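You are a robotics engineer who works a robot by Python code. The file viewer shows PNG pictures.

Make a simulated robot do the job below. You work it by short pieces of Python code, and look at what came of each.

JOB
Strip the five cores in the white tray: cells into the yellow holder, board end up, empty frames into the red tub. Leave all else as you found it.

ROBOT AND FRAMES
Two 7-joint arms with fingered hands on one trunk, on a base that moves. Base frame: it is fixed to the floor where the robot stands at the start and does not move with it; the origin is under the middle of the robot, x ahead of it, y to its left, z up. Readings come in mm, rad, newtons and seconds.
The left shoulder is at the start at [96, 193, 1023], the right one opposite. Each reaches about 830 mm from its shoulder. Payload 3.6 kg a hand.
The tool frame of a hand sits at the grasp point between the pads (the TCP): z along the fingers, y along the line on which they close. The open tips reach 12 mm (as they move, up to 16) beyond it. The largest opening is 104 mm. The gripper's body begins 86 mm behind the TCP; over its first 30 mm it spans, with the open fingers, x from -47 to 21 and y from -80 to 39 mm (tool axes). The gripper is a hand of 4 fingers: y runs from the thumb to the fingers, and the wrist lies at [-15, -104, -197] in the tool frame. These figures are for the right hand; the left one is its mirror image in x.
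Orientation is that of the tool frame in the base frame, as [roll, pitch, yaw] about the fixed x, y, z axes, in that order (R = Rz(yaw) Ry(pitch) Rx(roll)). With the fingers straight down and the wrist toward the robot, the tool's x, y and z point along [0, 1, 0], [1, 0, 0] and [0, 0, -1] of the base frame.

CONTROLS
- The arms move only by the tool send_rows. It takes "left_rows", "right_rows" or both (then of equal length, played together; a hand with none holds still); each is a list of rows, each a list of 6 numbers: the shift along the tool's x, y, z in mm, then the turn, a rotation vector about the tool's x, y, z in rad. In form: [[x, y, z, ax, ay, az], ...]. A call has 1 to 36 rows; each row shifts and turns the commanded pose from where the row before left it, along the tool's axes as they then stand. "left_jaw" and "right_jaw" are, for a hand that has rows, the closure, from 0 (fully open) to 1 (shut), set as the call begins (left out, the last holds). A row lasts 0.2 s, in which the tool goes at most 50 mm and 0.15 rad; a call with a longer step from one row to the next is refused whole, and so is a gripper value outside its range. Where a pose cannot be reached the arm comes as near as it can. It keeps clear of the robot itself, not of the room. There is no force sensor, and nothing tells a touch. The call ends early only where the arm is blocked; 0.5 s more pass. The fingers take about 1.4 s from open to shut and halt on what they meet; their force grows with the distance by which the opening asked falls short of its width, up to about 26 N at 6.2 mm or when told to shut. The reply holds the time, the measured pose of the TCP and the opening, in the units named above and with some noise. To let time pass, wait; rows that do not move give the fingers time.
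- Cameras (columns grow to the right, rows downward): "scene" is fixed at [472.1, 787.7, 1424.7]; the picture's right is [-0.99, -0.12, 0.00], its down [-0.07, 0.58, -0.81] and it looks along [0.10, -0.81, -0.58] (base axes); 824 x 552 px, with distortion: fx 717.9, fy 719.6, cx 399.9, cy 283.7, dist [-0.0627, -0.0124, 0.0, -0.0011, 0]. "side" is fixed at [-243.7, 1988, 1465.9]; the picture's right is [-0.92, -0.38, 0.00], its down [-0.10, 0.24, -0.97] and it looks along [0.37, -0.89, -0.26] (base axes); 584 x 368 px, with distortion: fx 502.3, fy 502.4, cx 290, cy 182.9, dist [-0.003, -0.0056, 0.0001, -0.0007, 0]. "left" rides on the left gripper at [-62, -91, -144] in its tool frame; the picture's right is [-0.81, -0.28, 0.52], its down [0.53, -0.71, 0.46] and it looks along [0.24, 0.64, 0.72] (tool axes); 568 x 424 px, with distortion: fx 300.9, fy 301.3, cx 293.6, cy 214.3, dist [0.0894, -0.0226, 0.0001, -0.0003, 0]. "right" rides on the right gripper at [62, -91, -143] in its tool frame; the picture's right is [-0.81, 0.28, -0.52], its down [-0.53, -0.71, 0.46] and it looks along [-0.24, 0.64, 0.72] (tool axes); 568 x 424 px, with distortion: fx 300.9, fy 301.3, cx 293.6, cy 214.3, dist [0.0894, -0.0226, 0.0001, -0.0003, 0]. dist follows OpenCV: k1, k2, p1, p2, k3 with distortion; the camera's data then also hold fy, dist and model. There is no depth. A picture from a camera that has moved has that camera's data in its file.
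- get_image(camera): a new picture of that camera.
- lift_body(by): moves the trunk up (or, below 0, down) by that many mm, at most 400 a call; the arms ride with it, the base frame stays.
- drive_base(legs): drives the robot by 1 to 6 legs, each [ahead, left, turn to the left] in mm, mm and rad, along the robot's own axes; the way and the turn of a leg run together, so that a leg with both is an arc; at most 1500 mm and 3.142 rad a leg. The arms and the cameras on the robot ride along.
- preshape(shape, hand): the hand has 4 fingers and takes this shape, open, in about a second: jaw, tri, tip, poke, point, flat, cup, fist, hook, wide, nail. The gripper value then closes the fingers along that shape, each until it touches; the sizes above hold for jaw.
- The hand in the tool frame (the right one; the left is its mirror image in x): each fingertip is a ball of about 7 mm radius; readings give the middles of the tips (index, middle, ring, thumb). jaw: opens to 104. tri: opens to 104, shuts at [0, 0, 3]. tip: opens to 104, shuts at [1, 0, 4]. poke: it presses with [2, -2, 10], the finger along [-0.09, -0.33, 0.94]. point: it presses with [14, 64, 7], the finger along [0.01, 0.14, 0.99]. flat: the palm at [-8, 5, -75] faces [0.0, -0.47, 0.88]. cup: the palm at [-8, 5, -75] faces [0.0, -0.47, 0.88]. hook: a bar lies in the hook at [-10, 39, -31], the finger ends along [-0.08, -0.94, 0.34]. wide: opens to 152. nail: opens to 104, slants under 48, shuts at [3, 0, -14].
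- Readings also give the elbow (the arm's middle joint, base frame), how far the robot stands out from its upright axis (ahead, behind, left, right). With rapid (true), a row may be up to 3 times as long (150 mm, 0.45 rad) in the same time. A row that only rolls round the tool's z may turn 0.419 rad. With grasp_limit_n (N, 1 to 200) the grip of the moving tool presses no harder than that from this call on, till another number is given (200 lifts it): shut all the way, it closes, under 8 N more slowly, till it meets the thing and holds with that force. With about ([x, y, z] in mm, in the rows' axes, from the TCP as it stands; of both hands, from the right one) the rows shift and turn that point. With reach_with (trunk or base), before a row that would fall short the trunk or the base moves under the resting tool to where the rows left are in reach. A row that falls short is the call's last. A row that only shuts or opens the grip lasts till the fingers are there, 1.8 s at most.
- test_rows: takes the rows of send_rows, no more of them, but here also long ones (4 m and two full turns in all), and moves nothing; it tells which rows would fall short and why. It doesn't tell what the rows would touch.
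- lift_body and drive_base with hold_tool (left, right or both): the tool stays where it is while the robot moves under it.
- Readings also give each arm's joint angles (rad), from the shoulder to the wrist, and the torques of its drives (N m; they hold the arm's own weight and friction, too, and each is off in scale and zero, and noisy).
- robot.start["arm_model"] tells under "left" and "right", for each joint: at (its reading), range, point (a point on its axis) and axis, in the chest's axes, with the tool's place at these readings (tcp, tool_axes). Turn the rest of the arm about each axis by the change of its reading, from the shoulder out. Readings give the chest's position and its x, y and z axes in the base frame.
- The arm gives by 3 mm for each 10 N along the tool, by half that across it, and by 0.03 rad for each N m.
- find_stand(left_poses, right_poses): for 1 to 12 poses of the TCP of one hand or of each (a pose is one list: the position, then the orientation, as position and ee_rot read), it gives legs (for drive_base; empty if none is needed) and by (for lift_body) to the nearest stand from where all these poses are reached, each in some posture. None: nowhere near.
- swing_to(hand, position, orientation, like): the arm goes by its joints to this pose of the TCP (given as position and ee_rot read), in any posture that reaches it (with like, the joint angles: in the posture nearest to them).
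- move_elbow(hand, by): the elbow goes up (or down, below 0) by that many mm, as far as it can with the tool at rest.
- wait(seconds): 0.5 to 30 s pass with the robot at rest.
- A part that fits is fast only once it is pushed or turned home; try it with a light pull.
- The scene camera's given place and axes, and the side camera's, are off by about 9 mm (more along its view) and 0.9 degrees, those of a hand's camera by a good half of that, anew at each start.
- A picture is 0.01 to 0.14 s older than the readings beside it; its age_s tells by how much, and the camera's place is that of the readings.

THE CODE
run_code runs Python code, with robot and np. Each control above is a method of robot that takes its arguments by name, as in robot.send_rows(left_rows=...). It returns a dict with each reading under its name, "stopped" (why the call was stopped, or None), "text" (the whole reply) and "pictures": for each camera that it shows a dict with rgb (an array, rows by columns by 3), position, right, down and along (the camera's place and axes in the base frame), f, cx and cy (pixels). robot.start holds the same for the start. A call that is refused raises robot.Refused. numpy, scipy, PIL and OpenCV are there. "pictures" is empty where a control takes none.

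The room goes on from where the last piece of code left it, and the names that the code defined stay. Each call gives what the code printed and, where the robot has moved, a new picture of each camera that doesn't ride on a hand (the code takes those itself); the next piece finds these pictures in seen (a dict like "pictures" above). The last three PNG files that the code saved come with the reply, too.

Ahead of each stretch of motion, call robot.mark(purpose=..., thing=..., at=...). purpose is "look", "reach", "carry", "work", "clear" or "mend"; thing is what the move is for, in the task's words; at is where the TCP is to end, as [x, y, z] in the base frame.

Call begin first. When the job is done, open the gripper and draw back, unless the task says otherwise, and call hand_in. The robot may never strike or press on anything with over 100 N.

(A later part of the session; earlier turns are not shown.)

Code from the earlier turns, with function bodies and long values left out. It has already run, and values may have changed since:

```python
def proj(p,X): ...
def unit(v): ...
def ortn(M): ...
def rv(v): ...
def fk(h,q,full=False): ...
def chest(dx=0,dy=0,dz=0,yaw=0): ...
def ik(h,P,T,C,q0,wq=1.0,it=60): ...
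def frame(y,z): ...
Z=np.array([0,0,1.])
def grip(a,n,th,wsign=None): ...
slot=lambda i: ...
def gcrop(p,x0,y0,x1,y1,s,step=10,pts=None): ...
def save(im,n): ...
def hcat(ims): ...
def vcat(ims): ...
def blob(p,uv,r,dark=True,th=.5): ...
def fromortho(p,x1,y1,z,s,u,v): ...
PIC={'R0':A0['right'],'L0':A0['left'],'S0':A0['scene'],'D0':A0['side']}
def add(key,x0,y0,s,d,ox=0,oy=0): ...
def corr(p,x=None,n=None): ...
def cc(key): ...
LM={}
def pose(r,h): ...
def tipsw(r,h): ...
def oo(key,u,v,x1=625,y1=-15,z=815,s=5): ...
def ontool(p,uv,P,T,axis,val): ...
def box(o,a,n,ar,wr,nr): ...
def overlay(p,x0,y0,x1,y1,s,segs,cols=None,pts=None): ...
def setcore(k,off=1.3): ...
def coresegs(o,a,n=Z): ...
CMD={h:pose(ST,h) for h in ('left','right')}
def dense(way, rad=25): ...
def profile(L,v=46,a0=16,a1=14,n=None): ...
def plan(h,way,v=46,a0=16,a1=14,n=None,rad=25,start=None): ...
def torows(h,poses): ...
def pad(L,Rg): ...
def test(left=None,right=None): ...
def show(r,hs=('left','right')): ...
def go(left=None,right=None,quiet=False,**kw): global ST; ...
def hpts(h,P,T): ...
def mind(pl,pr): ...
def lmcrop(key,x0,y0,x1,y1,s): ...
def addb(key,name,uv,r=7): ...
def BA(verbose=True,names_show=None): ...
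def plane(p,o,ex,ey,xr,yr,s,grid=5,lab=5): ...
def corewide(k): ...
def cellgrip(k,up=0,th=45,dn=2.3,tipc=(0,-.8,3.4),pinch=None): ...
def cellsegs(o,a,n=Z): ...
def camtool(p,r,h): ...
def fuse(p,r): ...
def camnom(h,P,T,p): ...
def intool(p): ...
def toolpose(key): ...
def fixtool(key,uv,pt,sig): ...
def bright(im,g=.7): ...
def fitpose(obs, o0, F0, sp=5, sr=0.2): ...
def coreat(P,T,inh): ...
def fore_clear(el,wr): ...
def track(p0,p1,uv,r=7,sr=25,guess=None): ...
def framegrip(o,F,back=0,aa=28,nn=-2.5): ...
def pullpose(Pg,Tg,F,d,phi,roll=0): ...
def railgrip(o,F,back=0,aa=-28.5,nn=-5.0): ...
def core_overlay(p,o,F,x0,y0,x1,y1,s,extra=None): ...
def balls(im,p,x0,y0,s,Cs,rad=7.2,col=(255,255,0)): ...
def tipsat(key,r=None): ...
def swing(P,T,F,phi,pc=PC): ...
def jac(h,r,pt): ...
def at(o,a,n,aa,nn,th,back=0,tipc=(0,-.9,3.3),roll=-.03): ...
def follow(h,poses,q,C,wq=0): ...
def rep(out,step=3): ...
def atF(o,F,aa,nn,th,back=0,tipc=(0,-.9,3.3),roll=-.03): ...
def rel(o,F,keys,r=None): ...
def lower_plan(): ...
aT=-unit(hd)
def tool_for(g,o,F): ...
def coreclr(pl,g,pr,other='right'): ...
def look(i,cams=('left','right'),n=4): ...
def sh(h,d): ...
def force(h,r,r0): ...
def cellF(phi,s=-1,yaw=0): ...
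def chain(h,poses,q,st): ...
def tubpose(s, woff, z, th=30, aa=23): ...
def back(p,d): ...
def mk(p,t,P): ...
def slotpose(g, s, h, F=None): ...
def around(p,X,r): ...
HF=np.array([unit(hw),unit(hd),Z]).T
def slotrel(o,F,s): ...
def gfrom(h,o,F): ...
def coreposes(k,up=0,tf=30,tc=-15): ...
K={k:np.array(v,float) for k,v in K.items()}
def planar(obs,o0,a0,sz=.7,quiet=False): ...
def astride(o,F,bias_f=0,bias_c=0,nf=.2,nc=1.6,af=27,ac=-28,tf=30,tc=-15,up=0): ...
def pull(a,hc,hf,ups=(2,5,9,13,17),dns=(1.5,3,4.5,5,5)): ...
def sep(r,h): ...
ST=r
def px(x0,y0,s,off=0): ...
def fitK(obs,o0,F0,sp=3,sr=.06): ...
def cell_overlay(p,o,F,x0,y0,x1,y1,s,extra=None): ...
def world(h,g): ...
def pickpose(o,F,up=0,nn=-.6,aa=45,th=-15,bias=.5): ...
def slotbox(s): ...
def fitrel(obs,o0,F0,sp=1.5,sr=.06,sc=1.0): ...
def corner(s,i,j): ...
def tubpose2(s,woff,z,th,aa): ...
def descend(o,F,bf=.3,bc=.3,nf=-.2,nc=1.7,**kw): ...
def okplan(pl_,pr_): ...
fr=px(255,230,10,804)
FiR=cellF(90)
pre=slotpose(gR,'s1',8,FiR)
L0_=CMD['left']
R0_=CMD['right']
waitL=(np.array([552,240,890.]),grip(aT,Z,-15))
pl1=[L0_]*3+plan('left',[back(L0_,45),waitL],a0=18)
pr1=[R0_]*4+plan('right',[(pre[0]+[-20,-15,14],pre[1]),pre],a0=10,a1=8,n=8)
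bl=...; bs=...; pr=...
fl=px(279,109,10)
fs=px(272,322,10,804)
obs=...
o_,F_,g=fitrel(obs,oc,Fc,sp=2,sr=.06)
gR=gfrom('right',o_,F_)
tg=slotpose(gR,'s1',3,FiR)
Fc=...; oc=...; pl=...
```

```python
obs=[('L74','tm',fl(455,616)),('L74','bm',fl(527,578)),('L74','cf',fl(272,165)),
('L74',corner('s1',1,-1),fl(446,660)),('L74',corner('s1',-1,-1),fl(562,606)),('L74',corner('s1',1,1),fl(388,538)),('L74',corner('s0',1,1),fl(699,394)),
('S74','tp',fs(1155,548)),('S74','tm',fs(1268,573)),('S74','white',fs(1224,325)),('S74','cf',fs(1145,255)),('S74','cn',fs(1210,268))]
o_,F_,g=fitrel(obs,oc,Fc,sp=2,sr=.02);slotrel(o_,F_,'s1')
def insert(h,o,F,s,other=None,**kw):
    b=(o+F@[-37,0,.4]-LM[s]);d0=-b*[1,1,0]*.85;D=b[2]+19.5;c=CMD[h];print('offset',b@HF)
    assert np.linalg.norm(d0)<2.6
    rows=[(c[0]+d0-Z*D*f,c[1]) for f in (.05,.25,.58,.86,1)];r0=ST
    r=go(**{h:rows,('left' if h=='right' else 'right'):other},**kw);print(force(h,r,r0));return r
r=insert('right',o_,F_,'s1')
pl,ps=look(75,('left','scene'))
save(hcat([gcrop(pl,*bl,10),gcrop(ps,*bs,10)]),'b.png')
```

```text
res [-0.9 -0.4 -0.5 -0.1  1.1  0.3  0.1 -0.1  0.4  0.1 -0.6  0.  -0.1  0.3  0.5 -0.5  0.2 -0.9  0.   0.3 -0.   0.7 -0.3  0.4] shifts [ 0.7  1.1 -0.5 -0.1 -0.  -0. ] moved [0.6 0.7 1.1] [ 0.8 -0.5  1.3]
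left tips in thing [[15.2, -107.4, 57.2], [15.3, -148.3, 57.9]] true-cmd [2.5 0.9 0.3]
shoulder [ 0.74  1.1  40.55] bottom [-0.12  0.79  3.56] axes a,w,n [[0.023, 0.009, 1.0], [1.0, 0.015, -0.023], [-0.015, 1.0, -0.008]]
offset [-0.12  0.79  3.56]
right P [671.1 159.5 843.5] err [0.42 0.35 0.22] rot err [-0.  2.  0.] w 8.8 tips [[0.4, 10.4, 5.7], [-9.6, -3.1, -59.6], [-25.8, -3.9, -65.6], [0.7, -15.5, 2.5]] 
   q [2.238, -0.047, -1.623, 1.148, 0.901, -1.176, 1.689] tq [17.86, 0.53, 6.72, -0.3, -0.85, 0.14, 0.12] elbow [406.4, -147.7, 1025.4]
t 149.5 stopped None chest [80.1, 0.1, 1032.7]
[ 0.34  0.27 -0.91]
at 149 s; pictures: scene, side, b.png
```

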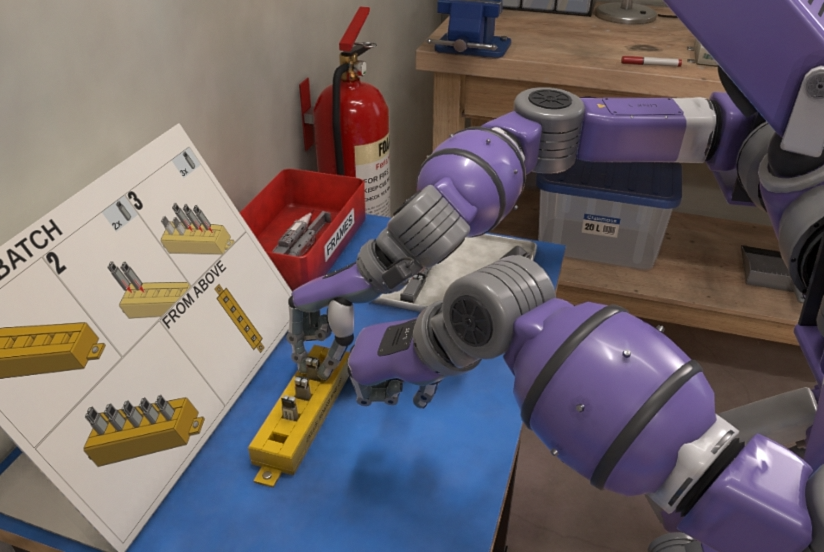

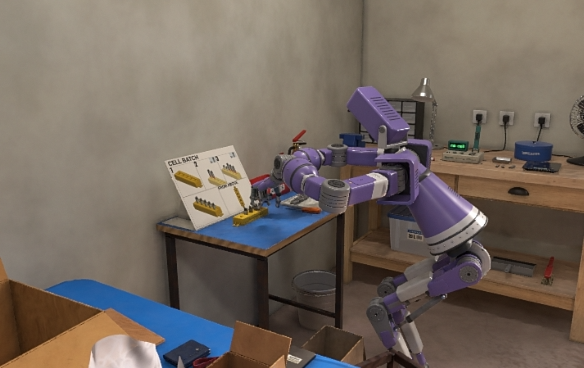

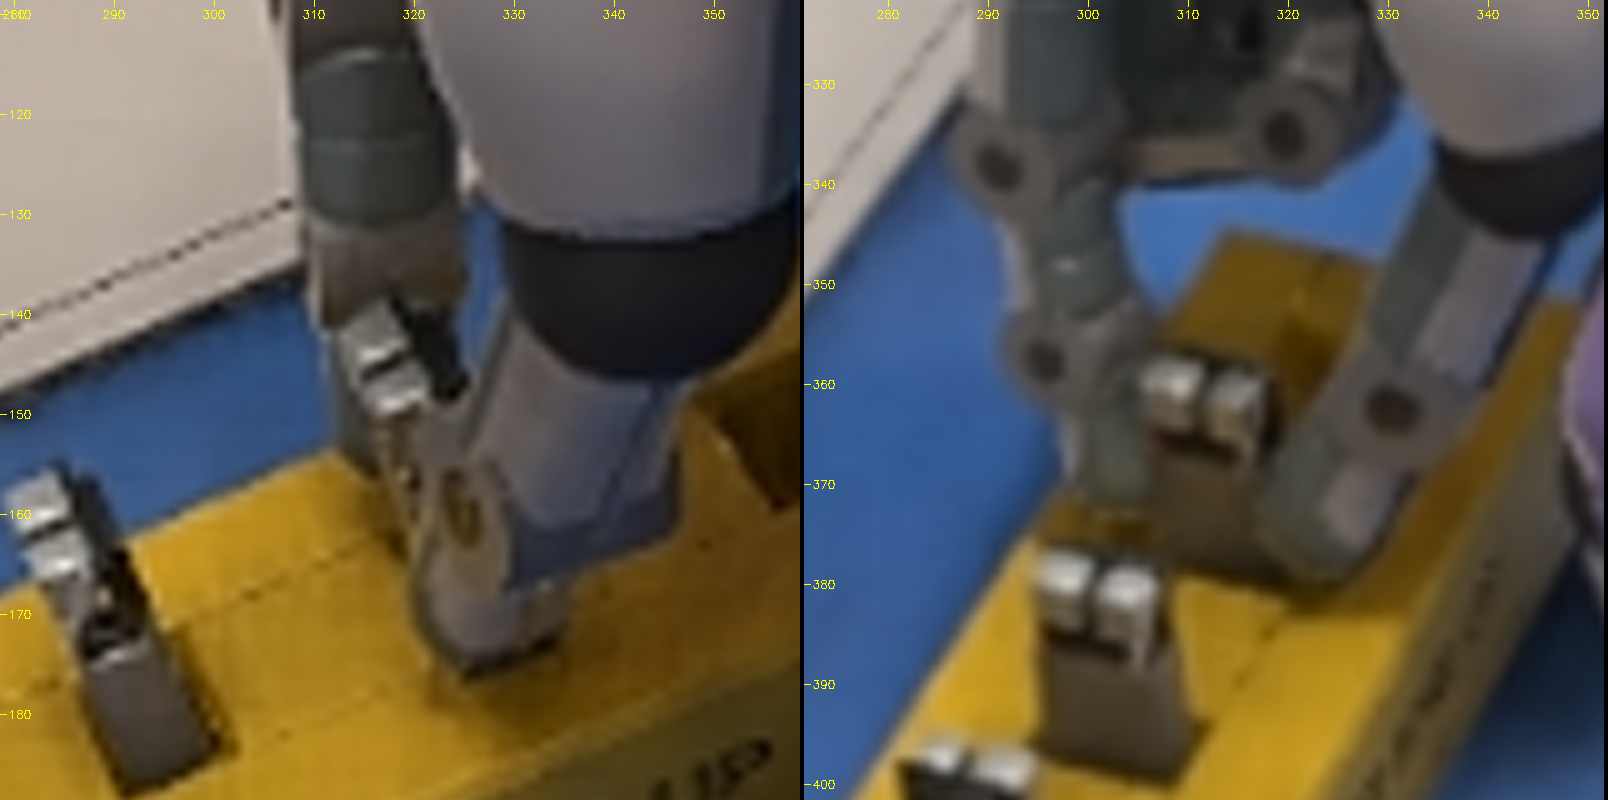

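```python
R0_=CMD['right'];upR=(R0_[0]+[-2,-6,37],R0_[1])
mk('clear','third cell, left in the holder',upR[0])
r=go(None,[R0_]*3+plan('right',[upR],a0=12,a1=14),right_jaw=.76)
ps,=look(76,('scene',));save(gcrop(ps,260,335,350,425,8),'b.png')
oD=np.array([570,-72.6,812.6]);aD=unit([-.215,-.977,0]);FD=np.array([aD,np.cross(Z,aD),Z]).T
uD=astride(oD,FD,.3,.3,up=22);u2=astride(oD,FD,.3,.3,up=55)
pr1=plan('right',[(u2['right'][0]+[20,35,0],u2['right'][1]),uD['right']],a0=20,a1=13,rad=25)
pl1=[CMD['left']]+plan('left',[(u2['left'][0]+[-5,45,8],u2['left'][1]),uD['left']],n=len(pr1),a1=13)
print(mind(pl1,pr1))
if not r['stopped'] and r['right_gripper_width']>20 and okplan(pl1,pr1) and mind(pl1,pr1).min()>3:
    mk('reach','fourth core: its frame with the right hand, its cell with the left',astride(oD,FD)['left'][0])
    r=go(pl1,pr1)
    pl,pr=look(77)
    save(hcat([gcrop(pl,260,200,430,340,5),gcrop(pr,160,200,330,340,5)]),'a.png')
```

```text
right P [668.7 154.  881.4] err [0.02 0.85 1.12] rot err [-0.  2. -2.] w 24.6 tips [[-0.2, 20.2, 4.4], [-8.2, -4.1, -47.9], [-24.7, -7.0, -56.1], [-0.7, -20.2, 3.1]] 
   q [2.29, -0.026, -1.571, 1.175, 0.939, -1.234, 1.651] tq [17.74, -0.3, 6.99, -0.38, -0.55, 0.29, 0.04] elbow [408.6, -154.7, 1042.7]
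t 152.0 stopped None chest [80.2, 0.1, 1032.6]
[55. 74. 83. 73. 64. 58. 45. 28. 16.  6.]
[('left', np.float64(0.0), np.float64(0.52), 192), ('right', np.float64(0.0), np.float64(0.36), 196)]
left P [574.2 -46.8 839.9] err [-1.62 -2.52  0.32] rot err [4. 2. 1.] w 25.2 tips [[0.2, 20.6, 4.2], [8.0, -3.3, -46.9], [24.9, -7.2, -55.2], [0.0, -20.3, 3.2]] 
   q [2.11, 0.482, -1.443, 1.819, 0.97, -1.183, 1.283] tq [14.04, 0.6, 6.71, 0.74, -0.5, 0.55, 0.2] elbow [383.2, 310.3, 995.3]
right P [562.9 -99.7 837.5] err [-0.53  0.89 -0.33] rot err [ 0.  4. -1.] w 24.6 tips [[-0.2, 20.2, 4.4], [-8.2, -4.1, -47.9], [-24.7, -7.0, -56.1], [-0.7, -20.2, 3.1]] 
   q [2.115, 0.984, -1.543, 2.15, 0.819, -1.035, 1.768] tq [12.89, -0.32, 8.0, 0.58, -0.42, 0.31, 0.01] elbow [291.4, -436.6, 1006.4]
t 154.4 stopped None chest [79.6, 0.8, 1035.2]
at 154 s; pictures: scene, side, b.png, a.png
```

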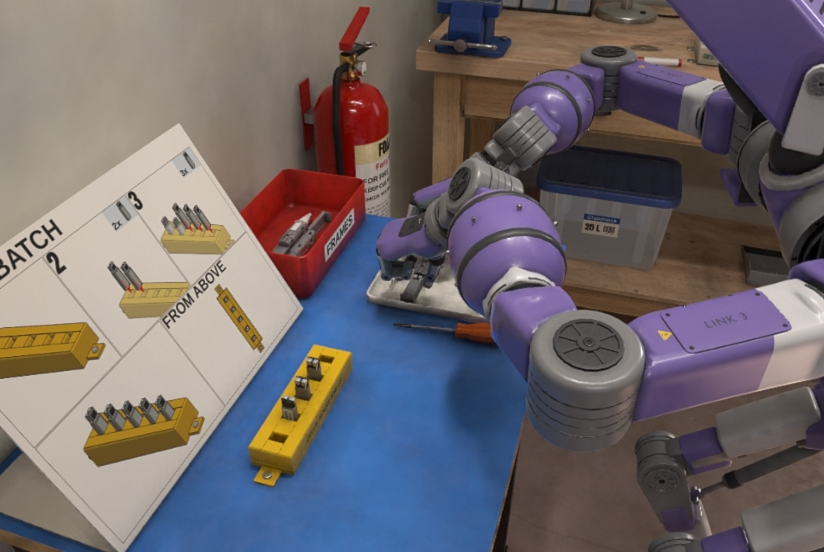

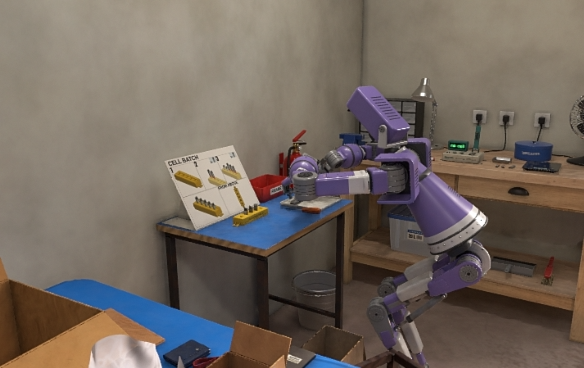

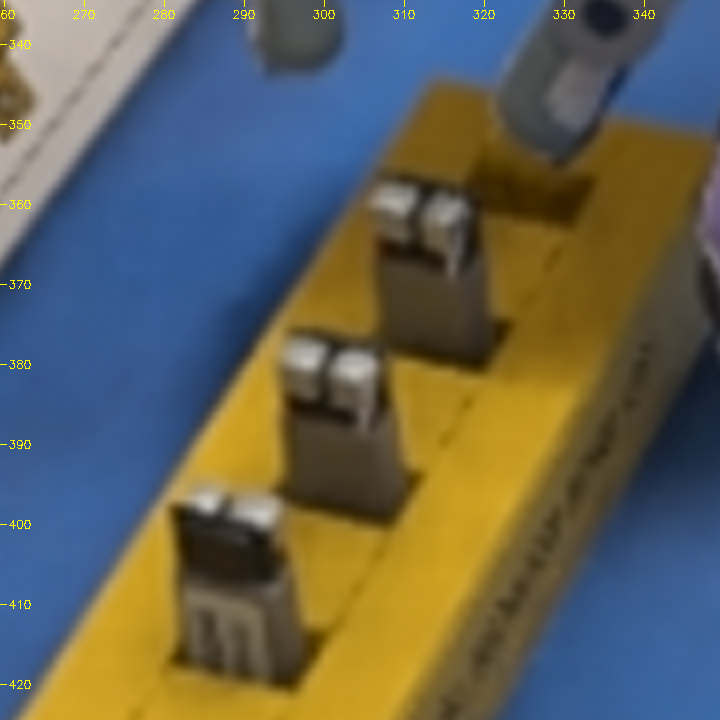

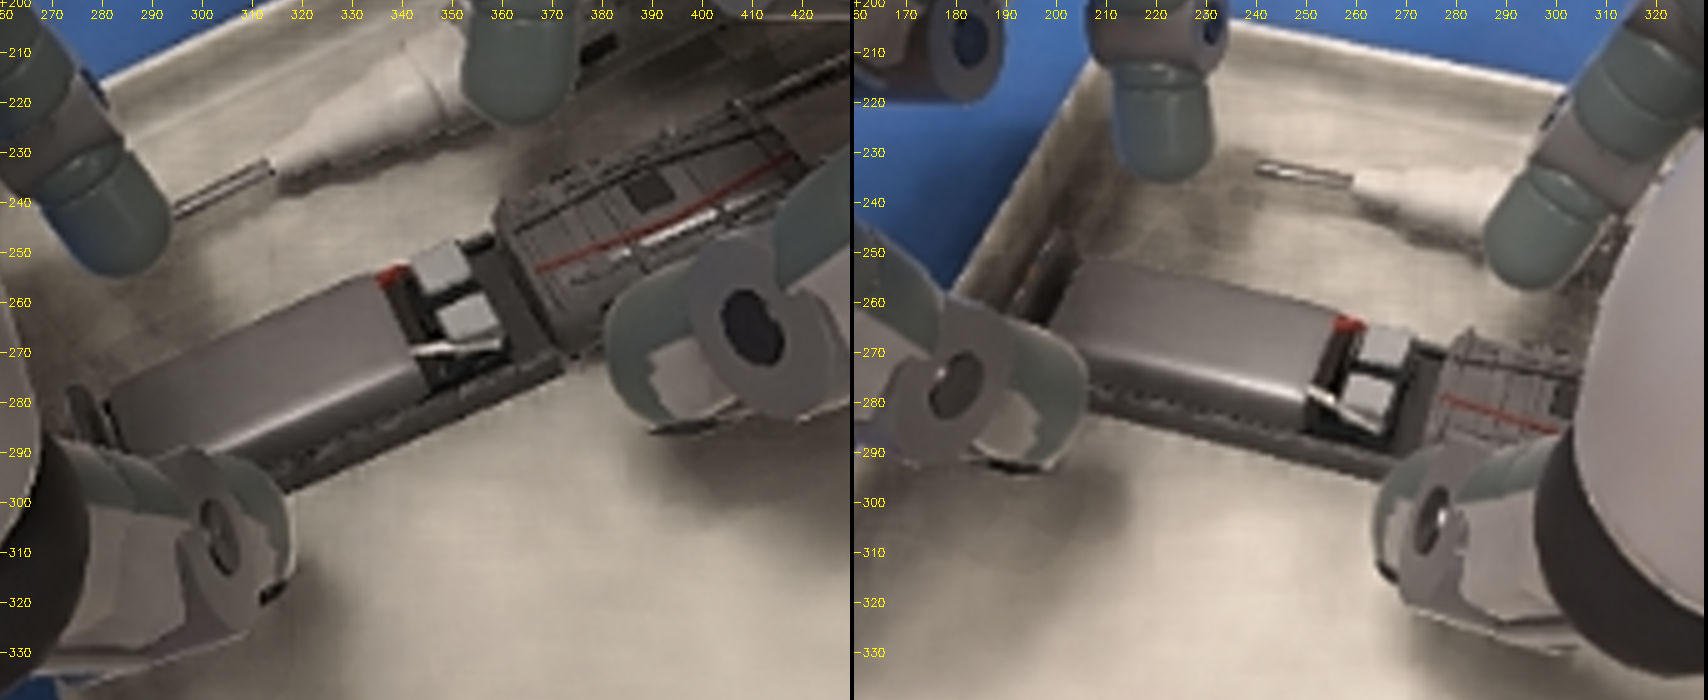

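```python
import inspect
fl=px(260,200,5); fr=px(160,200,5,854)
oL=[(pl,'cf',fl(441,266)),(pl,'cn',fl(468,315)),(pl,'white',fl(414,350)),(pl,'red',fl(382,279)),(pl,'chip',fl(648,190)),(pl,'tp',fl(106,388))]
oR=[(pr,'cf',fr(1387,346)),(pr,'cn',fr(1371,396)),(pr,'white',fr(1313,392)),(pr,'red',fr(1337,324)),(pr,'tp',fr(1092,258))]
o1,F1=planar(oL,oD,aD,.01);o2,F2=planar(oR,oD,aD,.01);o3,F3=planar(oL+oR,oD,aD,.01);o4,F4=planar(oL+oR,oD,aD,.7)
for o_ in (o1,o2,o3,o4): print((o_-oD)@FD)
print(FD)
print(ST['left_fingertips'],ST['right_fingertips'])
```

```text
res [ 0.1 -0.5  0.1 -0.2 -0.2 -0.2 -0.6  0.   0.   0.7  0.5  0.3] o [574.65 -73.01 812.6 ] a [-0.18 -0.98  0.  ]
res [ 0.3  0.2  0.1  0.  -0.3 -0.3  0.1  0.1 -0.2 -0. ] o [574.9 -73.7 812.6] a [-0.19 -0.98  0.  ]
res [ 0.4 -0.9  0.4 -0.6  0.1 -0.6 -0.3 -0.4  0.3  0.4  0.8 -0.3 -0.3  0.2 -0.5  0.1 -0.9 -0.2 -0.5  0.2 -0.9  0.2] o [574.8 -73.3 812.6] a [-0.18 -0.98  0.  ]
res [ 0.2 -0.7  0.2 -0.5 -0.  -0.6 -0.4 -0.3 -0.   0.6  1.  -0.3 -0.1  0.3 -0.3  0.1 -0.7 -0.1 -0.3  0.3 -0.5  0.3] o [575.24 -73.33 811.8 ] a [-0.18 -0.98  0.  ]
[-0.6   4.63  0.  ]
[ 0.02  5.02 -0.  ]
[-0.35  4.83 -0.  ]
[-0.41  5.27 -0.8 ]
[[-0.21  0.98  0.  ]
 [-0.98 -0.21  0.  ]
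 [ 0.    0.    1.  ]]
[[0.2, 20.6, 4.2], [8.0, -3.3, -46.9], [24.9, -7.2, -55.2], [0.0, -20.3, 3.2]] [[-0.2, 20.2, 4.4], [-8.2, -4.1, -47.9], [-24.7, -7.0, -56.1], [-0.7, -20.2, 3.1]]
at 154 s; pictures: none, as the robot has not moved
```

```python
ps=look(77,('scene',))[0]
ims=[core_overlay(pl,o3,F3,250,170,440,330,4),core_overlay(pr,o3,F3,140,170,330,330,4)]
save(hcat(ims),'a.png')
x0,y0,x1,y1=around(ps,o3,45)
save(hcat([core_overlay(ps,o3,F3,x0,y0,x1,y1,8),gcrop(ps,x0,y0,x1,y1,8)]),'b.png')
save(hcat([pl['rgb'],pr['rgb']]),'c.png')
```

```text
at 154 s; pictures: a.png, b.png, c.png
```

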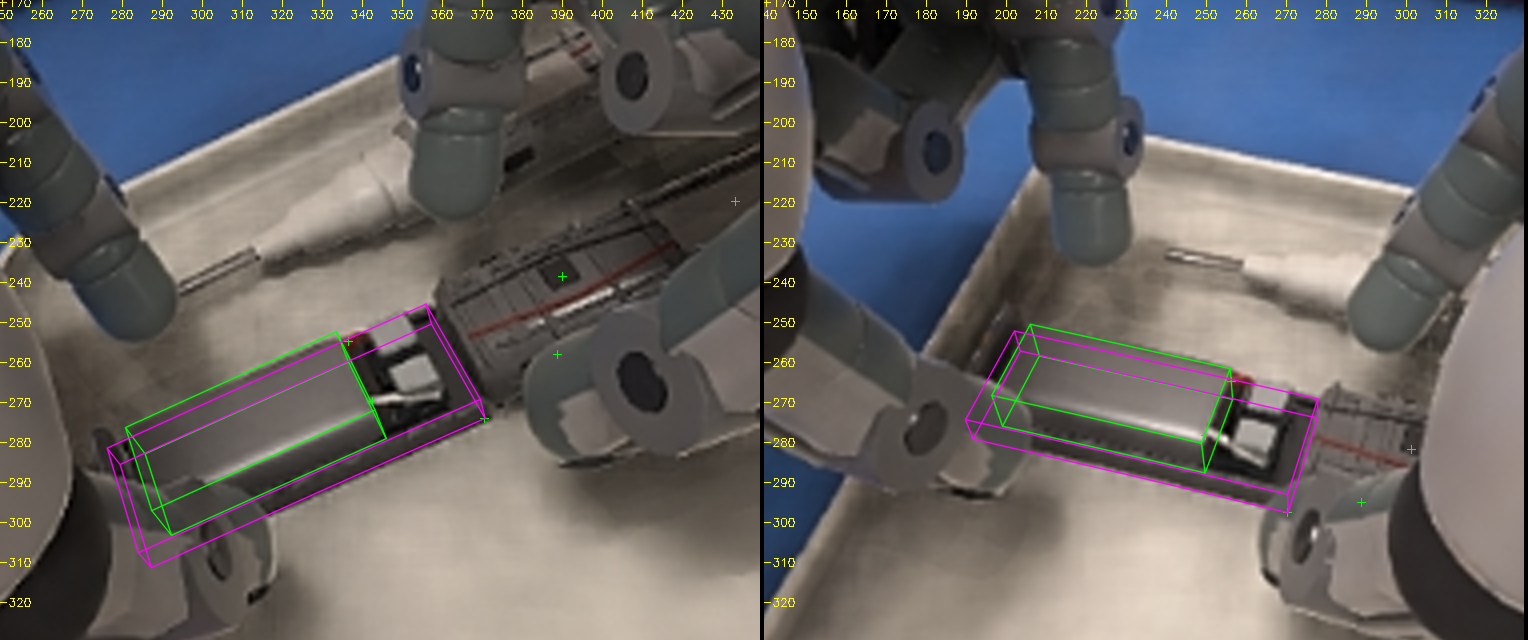

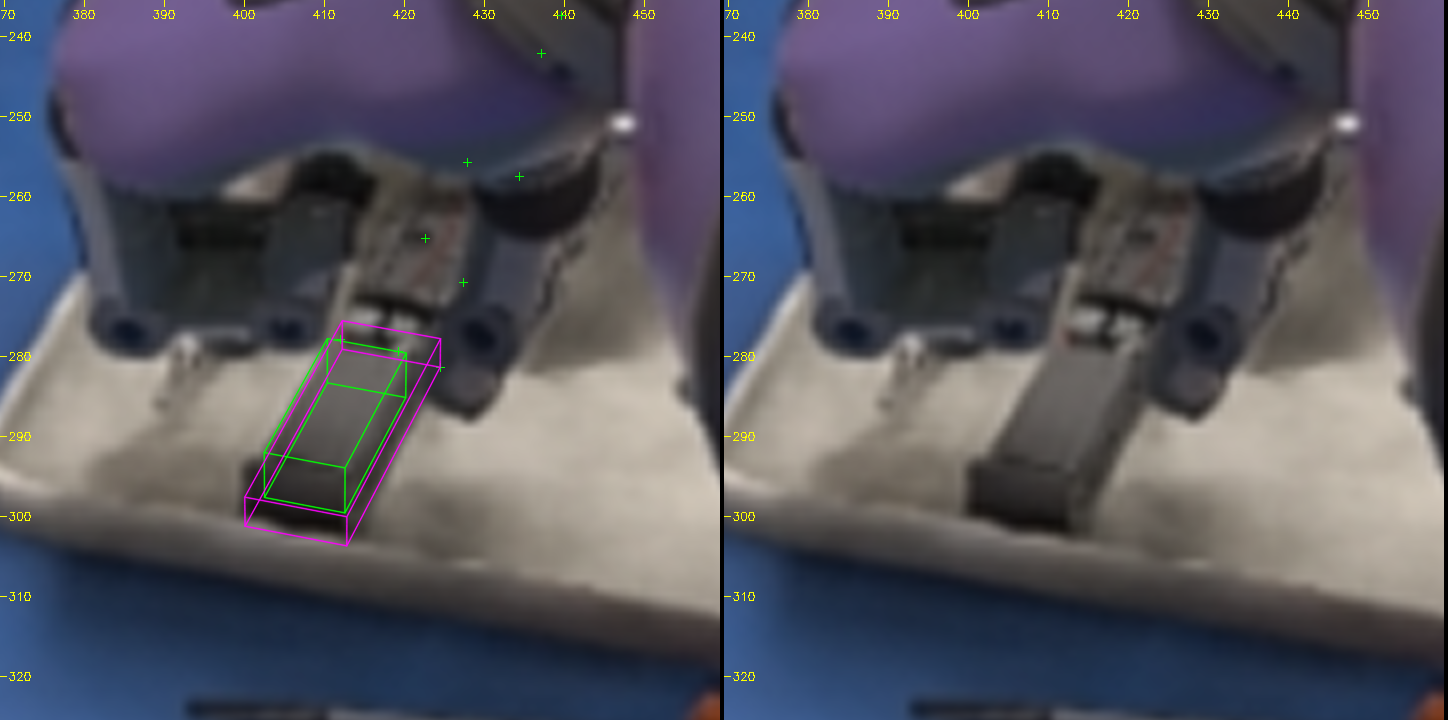

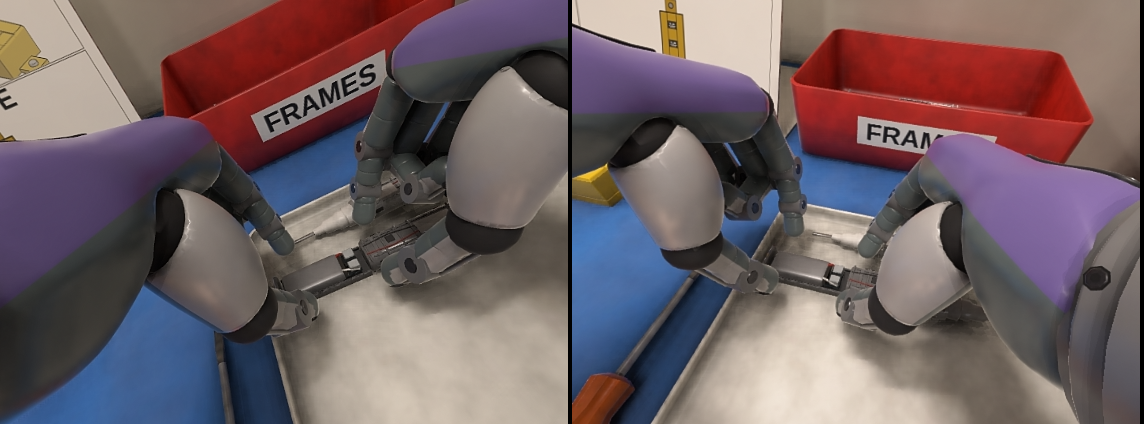

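```python
def bp(p,uv,z):
    from scipy.optimize import least_squares as ls
    s=ls(lambda x:proj(p,np.array([x[0],x[1],z]))[0]-np.array(uv),[590,-100]);return np.r_[s.x,z]
oD,FD=o3,F3;aD=FD[:,0]
for nm,p,uv in [('tipL',pl,(294,242)),('coneL',pl,(314,233)),('ringL',pl,(345,219)),('tipR',pr,(241,233)),('coneR',pr,(260,236)),('R2',pr,(290,242))]:
    X=bp(p,uv,812.6);print(nm,X.round(1),((X-oD)@FD).round(1))
pp=astride(oD,FD,.3,.3,nf=-.2,nc=1.7)
for h in pp:
    P,R=pp[h];t=np.array(ST[h+'_fingertips']);print(h,P.round(1),(((P+t@R.T)-oD)@FD).round(1).tolist())
save(hcat([gcrop(pl,280,150,440,270,5),gcrop(pr,220,190,340,280,5)]),'a.png')
```

```text
tipL [609.9 -57.8 812.6] [-21.7  31.7   0. ]
coneL [607.  -73.  812.6] [-6.2 31.6  0. ]
ringL [602.6 -96.5 812.6] [17.8 31.6  0. ]
tipR [610.7 -59.  812.6] [-20.7  32.7   0. ]
coneR [608.9 -74.  812.6] [-5.6 33.7  0. ]
R2 [605.  -97.6 812.6] [18.4 34.1  0. ]
left [579.7 -44.8 817.7] [[-28.2, 20.3, 1.6], [-48.7, -5.1, 48.2], [-67.2, -9.3, 51.7], [-27.9, -20.6, 1.4]]
right [ 569.1 -101.5  815.4] [[27.0, 19.9, -0.6], [59.7, -5.9, 40.1], [78.1, -9.1, 38.9], [27.5, -20.5, -0.7]]
at 154 s; pictures: a.png
```

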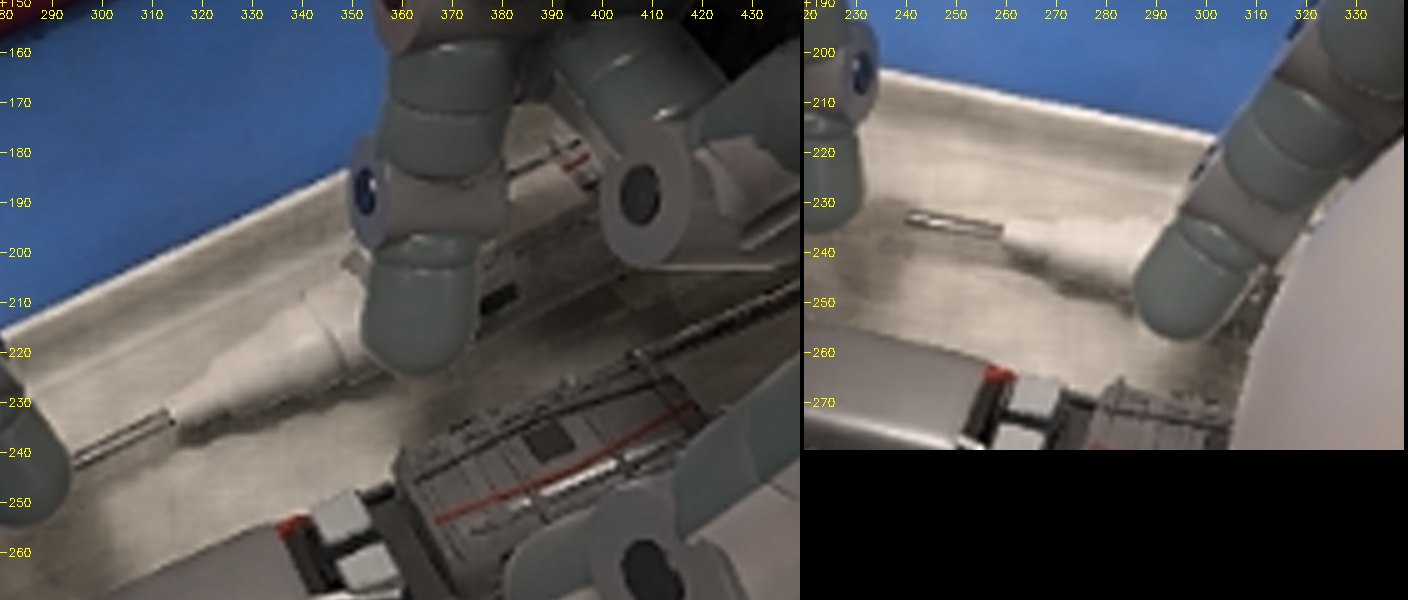

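```python
print({k:np.round(v,1).tolist() for k,v in K.items()})
for k in sorted([k for k in PIC if k[0] in 'LR' and k[1:].isdigit() and int(k[1:])>=58],key=lambda k:int(k[1:])):
    rd=PIC[k].get('rd')
    if rd and k[0]=='L' or (rd and 'L'+k[1:] not in PIC):
        print(k,round(rd['clock'],1),[(h,round(np.linalg.norm(np.array(rd[h+'_fingertips'])[0]-np.array(rd[h+'_fingertips'])[3]),1),rd[h+'_gripper_width'],np.round(rd[h+'_position']).tolist()) for h in ('left','right')])
# E's outline next to D
for nm,p,uv in [('Enear_ring_L',pl,(350,227)),('Efar_ring_L',pl,(339,207))]:
    X=bp(p,uv,812.6);print(nm,X.round(1),((X-oD)@FD).round(1))
```

```text
{'cf': [8.4, 3.8, 4.4], 'cn': [8.4, -4.1, 4.3], 'white': [0.4, -5.5, 4.6], 'red': [0.5, 5.4, 4.5], 'chip': [34.5, -0.2, 6.4], 'tp': [-37.0, 7.2, 4.4], 'tm': [-37.0, -7.2, 4.4], 'lb': [62.5, 0.0, 6.1], 'nose': [115.5, 0.0, -1.2], 'tip': [130.6, 0.0, -1.2], 'p1': [28.4, 9.4, 2.4], 'm1': [28.4, -9.4, 2.4], 'p2': [66.2, 9.4, 2.4], 'm2': [66.2, -9.4, 2.4], 'bp': [-37.0, 7.2, -3.6], 'bm': [-37.0, -7.2, -3.6], 'sp': [0.0, 7.2, -3.6], 'sm': [0.0, -7.2, -3.6], 'shtop': [0.0, -7.0, 4.1], 'shbot': [0.0, -7.3, -3.2]}
L58 111.4 [('left', np.float64(25.6), 7.5, [686.0, 229.0, 870.0]), ('right', np.float64(41.8), 26.6, [485.0, -121.0, 834.0])]
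L59 112.4 [('left', np.float64(25.6), 7.5, [679.0, 228.0, 868.0]), ('right', np.float64(42.5), 28.5, [484.0, -118.0, 817.0])]
L60 114.6 [('left', np.float64(25.6), 7.5, [680.0, 227.0, 844.0]), ('right', np.float64(29.5), 15.3, [484.0, -118.0, 817.0])]
R61 118.5 [('left', np.float64(40.2), 26.1, [678.0, 226.0, 884.0]), ('right', np.float64(30.9), 15.2, [504.0, -122.0, 866.0])]
L62 121.6 [('left', np.float64(40.2), 26.1, [534.0, -46.0, 842.0]), ('right', np.float64(30.2), 12.4, [776.0, -158.0, 836.0])]
R63 124.2 [('left', np.float64(40.2), 26.1, [534.0, -46.0, 842.0]), ('right', np.float64(41.8), 27.3, [777.0, -160.0, 889.0])]
L64 126.5 [('left', np.float64(40.2), 26.1, [534.0, -42.0, 842.0]), ('right', np.float64(37.7), 21.8, [526.0, -98.0, 839.0])]
L65 127.4 [('left', np.float64(40.2), 26.1, [535.0, -44.0, 819.0]), ('right', np.float64(37.2), 21.8, [528.0, -101.0, 817.0])]
L66 129.1 [('left', np.float64(24.2), 10.6, [535.0, -44.0, 818.0]), ('right', np.float64(28.2), 11.6, [529.0, -100.0, 816.0])]
L67 131.7 [('left', np.float64(24.4), 10.6, [538.0, -43.0, 840.0]), ('right', np.float64(29.0), 11.8, [529.0, -100.0, 816.0])]
L68 135.7 [('left', np.float64(26.3), 11.0, [595.0, 122.0, 878.0]), ('right', np.float64(29.8), 13.1, [785.0, -138.0, 841.0])]
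R69 138.2 [('left', np.float64(26.3), 11.1, [595.0, 123.0, 876.0]), ('right', np.float64(45.0), 27.7, [784.0, -145.0, 891.0])]
L70 140.5 [('left', np.float64(24.6), 12.0, [595.0, 123.0, 876.0]), ('right', np.float64(45.0), 27.7, [592.0, 77.0, 907.0])]
L71 141.5 [('left', np.float64(24.6), 12.0, [595.0, 123.0, 876.0]), ('right', np.float64(45.0), 27.7, [597.0, 101.0, 893.0])]
L72 143.2 [('left', np.float64(24.0), 12.0, [595.0, 123.0, 877.0]), ('right', np.float64(24.8), 9.9, [597.0, 101.0, 893.0])]
L73 147.2 [('left', np.float64(40.9), 25.2, [554.0, 240.0, 892.0]), ('right', np.float64(23.8), 10.2, [670.0, 161.0, 872.0])]
L74 148.2 [('left', np.float64(40.9), 25.2, [554.0, 240.0, 893.0]), ('right', np.float64(25.0), 8.9, [671.0, 161.0, 868.0])]
L75 149.5 [('left', np.float64(40.9), 25.2, [553.0, 240.0, 893.0]), ('right', np.float64(26.1), 8.8, [671.0, 160.0, 844.0])]
L77 154.4 [('left', np.float64(40.9), 25.2, [574.0, -47.0, 840.0]), ('right', np.float64(40.4), 24.6, [563.0, -100.0, 838.0])]
Enear_ring_L [594.7 -95.3 812.6] [18.  23.6  0. ]
Efar_ring_L [614.4 -99.4 812.6] [18.4 43.7  0. ]
at 154 s; pictures: none, as the robot has not moved
```

```python
ps_=[astride(oD,FD,1.2,.3,nf=-.2,nc=1.7,up=u) for u in (18,11,4,0)]
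mk('reach','fourth core',ps_[-1]['left'][0])
r=go([p['left'] for p in ps_],[p['right'] for p in ps_],right_jaw=.795)
r49=ST
print(sep(r,'left'));print(sep(r,'right'))
pl,pr=look(78)
save(hcat([core_overlay(pl,oD,FD,250,170,440,330,4),core_overlay(pr,oD,FD,140,170,330,330,4)]),'a.png')
save(hcat([gcrop(pl,250,170,440,330,4),gcrop(pr,140,170,330,330,4)]),'b.png')
```

```text
left P [579.5 -46.2 820.6] err [-0.2  -1.39  2.92] rot err [-2.  2. -4.] w 25.2 tips [[0.2, 20.6, 4.2], [8.0, -3.3, -46.9], [24.9, -7.2, -55.2], [0.0, -20.3, 3.2]] 
   q [2.082, 0.48, -1.477, 1.808, 0.915, -1.155, 1.33] tq [14.55, -0.46, 6.61, 1.02, -0.41, 0.58, 0.13] elbow [382.9, 313.1, 988.5]
right P [ 567.7 -100.7  816.4] err [-0.54  0.62  0.97] rot err [ 3.  1. -5.] w 19.7 tips [[0.2, 18.8, 5.1], [-7.6, -3.3, -47.0], [-25.5, -7.0, -54.6], [0.3, -18.4, 2.3]] 
   q [2.065, 0.986, -1.555, 2.112, 0.784, -0.967, 1.735] tq [10.21, -0.21, 5.89, 1.19, 0.01, 0.08, -0.07] elbow [290.6, -433.5, 995.4]
t 155.7 stopped None chest [79.2, 0.8, 1035.3]
(155.7, 'sep', np.float64(40.9), 'w', 25.2, [0.2, 20.6, 4.2], [0.0, -20.3, 3.2], 'mid', np.float64(-46.9), 'dz', np.float64(2.9), array([-0., -0., -0.]))
(155.7, 'sep', np.float64(37.3), 'w', 19.7, [0.2, 18.8, 5.1], [0.3, -18.4, 2.3], 'mid', np.float64(-47.0), 'dz', np.float64(1.0), array([-0., -0., -0.]))
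at 156 s; pictures: scene, side, a.png, b.png
```

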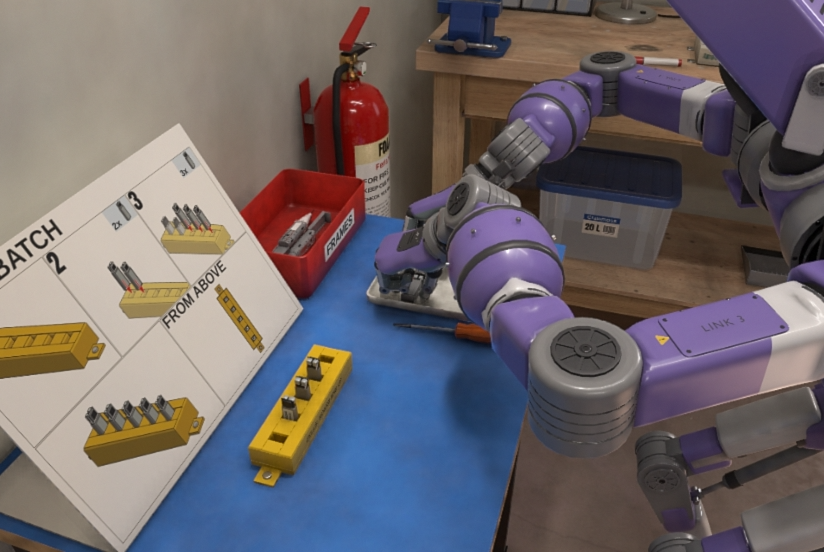

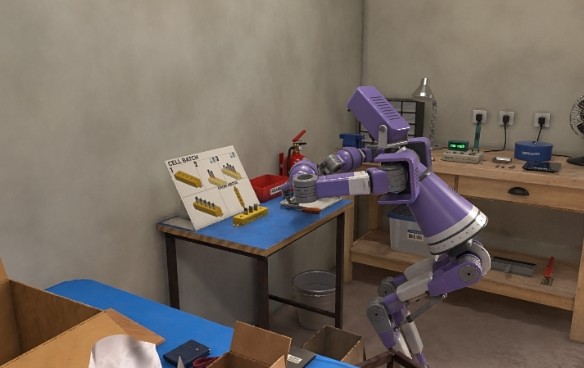

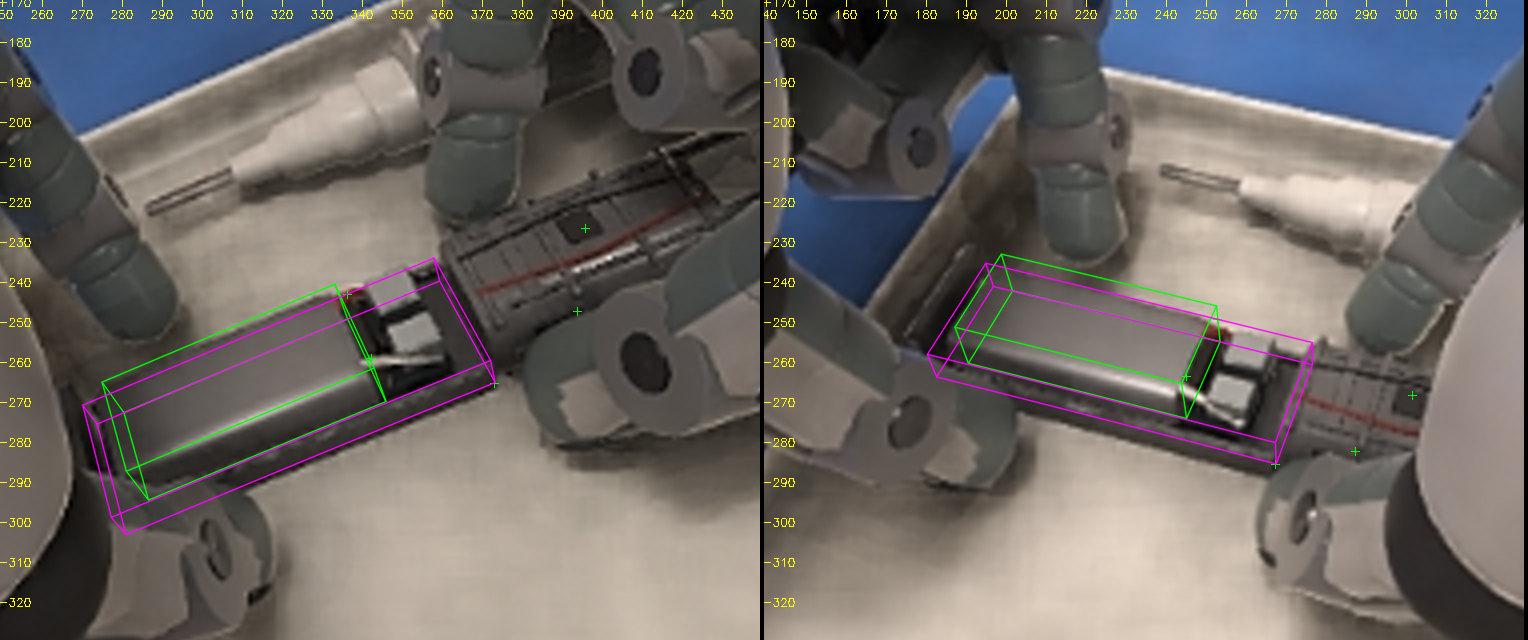

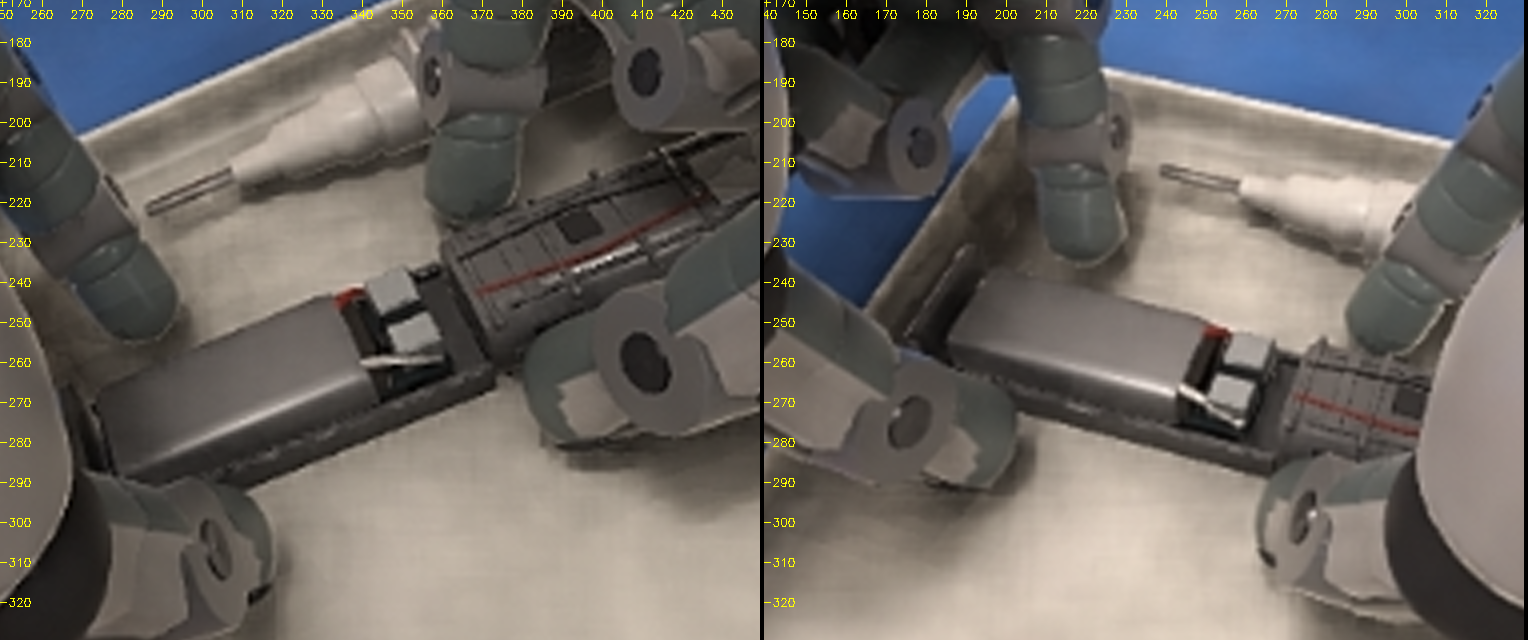

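```python
print(force('left',ST,PIC['L77']['rd']).round(1),force('right',ST,PIC['L77']['rd']).round(1))
print('C:',force('left',PIC['L65']['rd'],PIC['L64']['rd']).round(1),PIC['L65']['rd']['left_position'],PIC['L66']['rd']['left_position'])
g_=robot.get_image(camera='scene');print(g_.keys());print(g_.get('left_position'),g_.get('right_position'),CMD['left'][0],CMD['right'][0])
ps=look(78,('scene',))[0]
x0,y0,x1,y1=around(ps,oD+[5,25,10],45)
save(gcrop(ps,x0,y0,x1,y1,9),'a.png')
```

```text
[ 0.1  1.5 -0.3] [2.5 0.3 4.1]
C: [ 0.8  0.  -0.8] [535.2, -44.2, 819.0] [535.3, -43.7, 817.5]
dict_keys(['stopped', 'text', 'taken', 'pictures'])
None None [579.7  -44.81 817.68] [ 568.24 -101.32  815.43]
at 156 s; pictures: a.png
```

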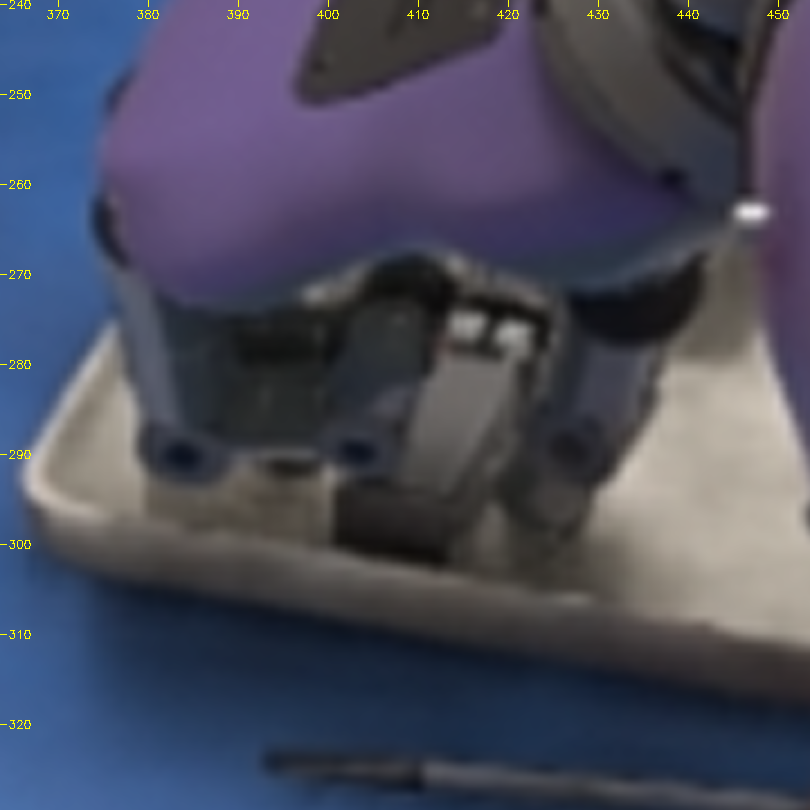

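```python
far=FD[:,1]
mk('work','cell of the fourth core',CMD['left'][0]+[0,0,21])
Lg=CMD['left'];Rg=(CMD['right'][0]+far*.5-Z*1.2,CMD['right'][1])
r=go([Lg]*7,[Rg]*7,left_jaw=1,right_jaw=1,grasp_limit_n=200)
print(sep(r,'left'));print(sep(r,'right'))
pl,pr=look(79)
save(hcat([gcrop(pl,250,170,440,330,4),gcrop(pr,140,170,330,330,4)]),'b.png')
```

```text
left P [579.2 -46.5 820.2] err [-0.5  -1.69  2.52] rot err [-2.  2. -6.] w 10.8 tips [[-0.8, 11.4, 3.2], [8.0, -3.0, -56.3], [24.5, -6.7, -63.5], [-0.3, -11.9, 1.8]] 
   q [2.08, 0.478, -1.477, 1.808, 0.915, -1.155, 1.33] tq [15.36, 0.78, 7.31, 0.69, -0.46, 0.36, 0.11] elbow [382.9, 313.1, 988.5]
right P [568.6 -99.6 815.4] err [-0.13  1.81  1.17] rot err [ 4.  1. -3.] w 14.1 tips [[1.2, 13.5, 3.9], [-7.7, -2.7, -58.1], [-25.1, -6.0, -65.3], [2.1, -14.5, 2.6]] 
   q [2.061, 0.983, -1.555, 2.11, 0.78, -0.962, 1.735] tq [9.97, 1.36, 5.48, 0.29, -0.24, -0.44, -0.1] elbow [292.4, -436.0, 994.2]
t 157.6 stopped None chest [79.3, 0.9, 1035.2]
(157.6, 'sep', np.float64(23.3), 'w', 10.8, [-0.8, 11.4, 3.2], [-0.3, -11.9, 1.8], 'mid', np.float64(-56.3), 'dz', np.float64(2.5), array([ 0.5, -2.7, -2.2]))
(157.6, 'sep', np.float64(28.0), 'w', 14.1, [1.2, 13.5, 3.9], [2.1, -14.5, 2.6], 'mid', np.float64(-58.1), 'dz', np.float64(1.2), array([0. , 3. , 0.4]))
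at 158 s; pictures: scene, side, b.png
```

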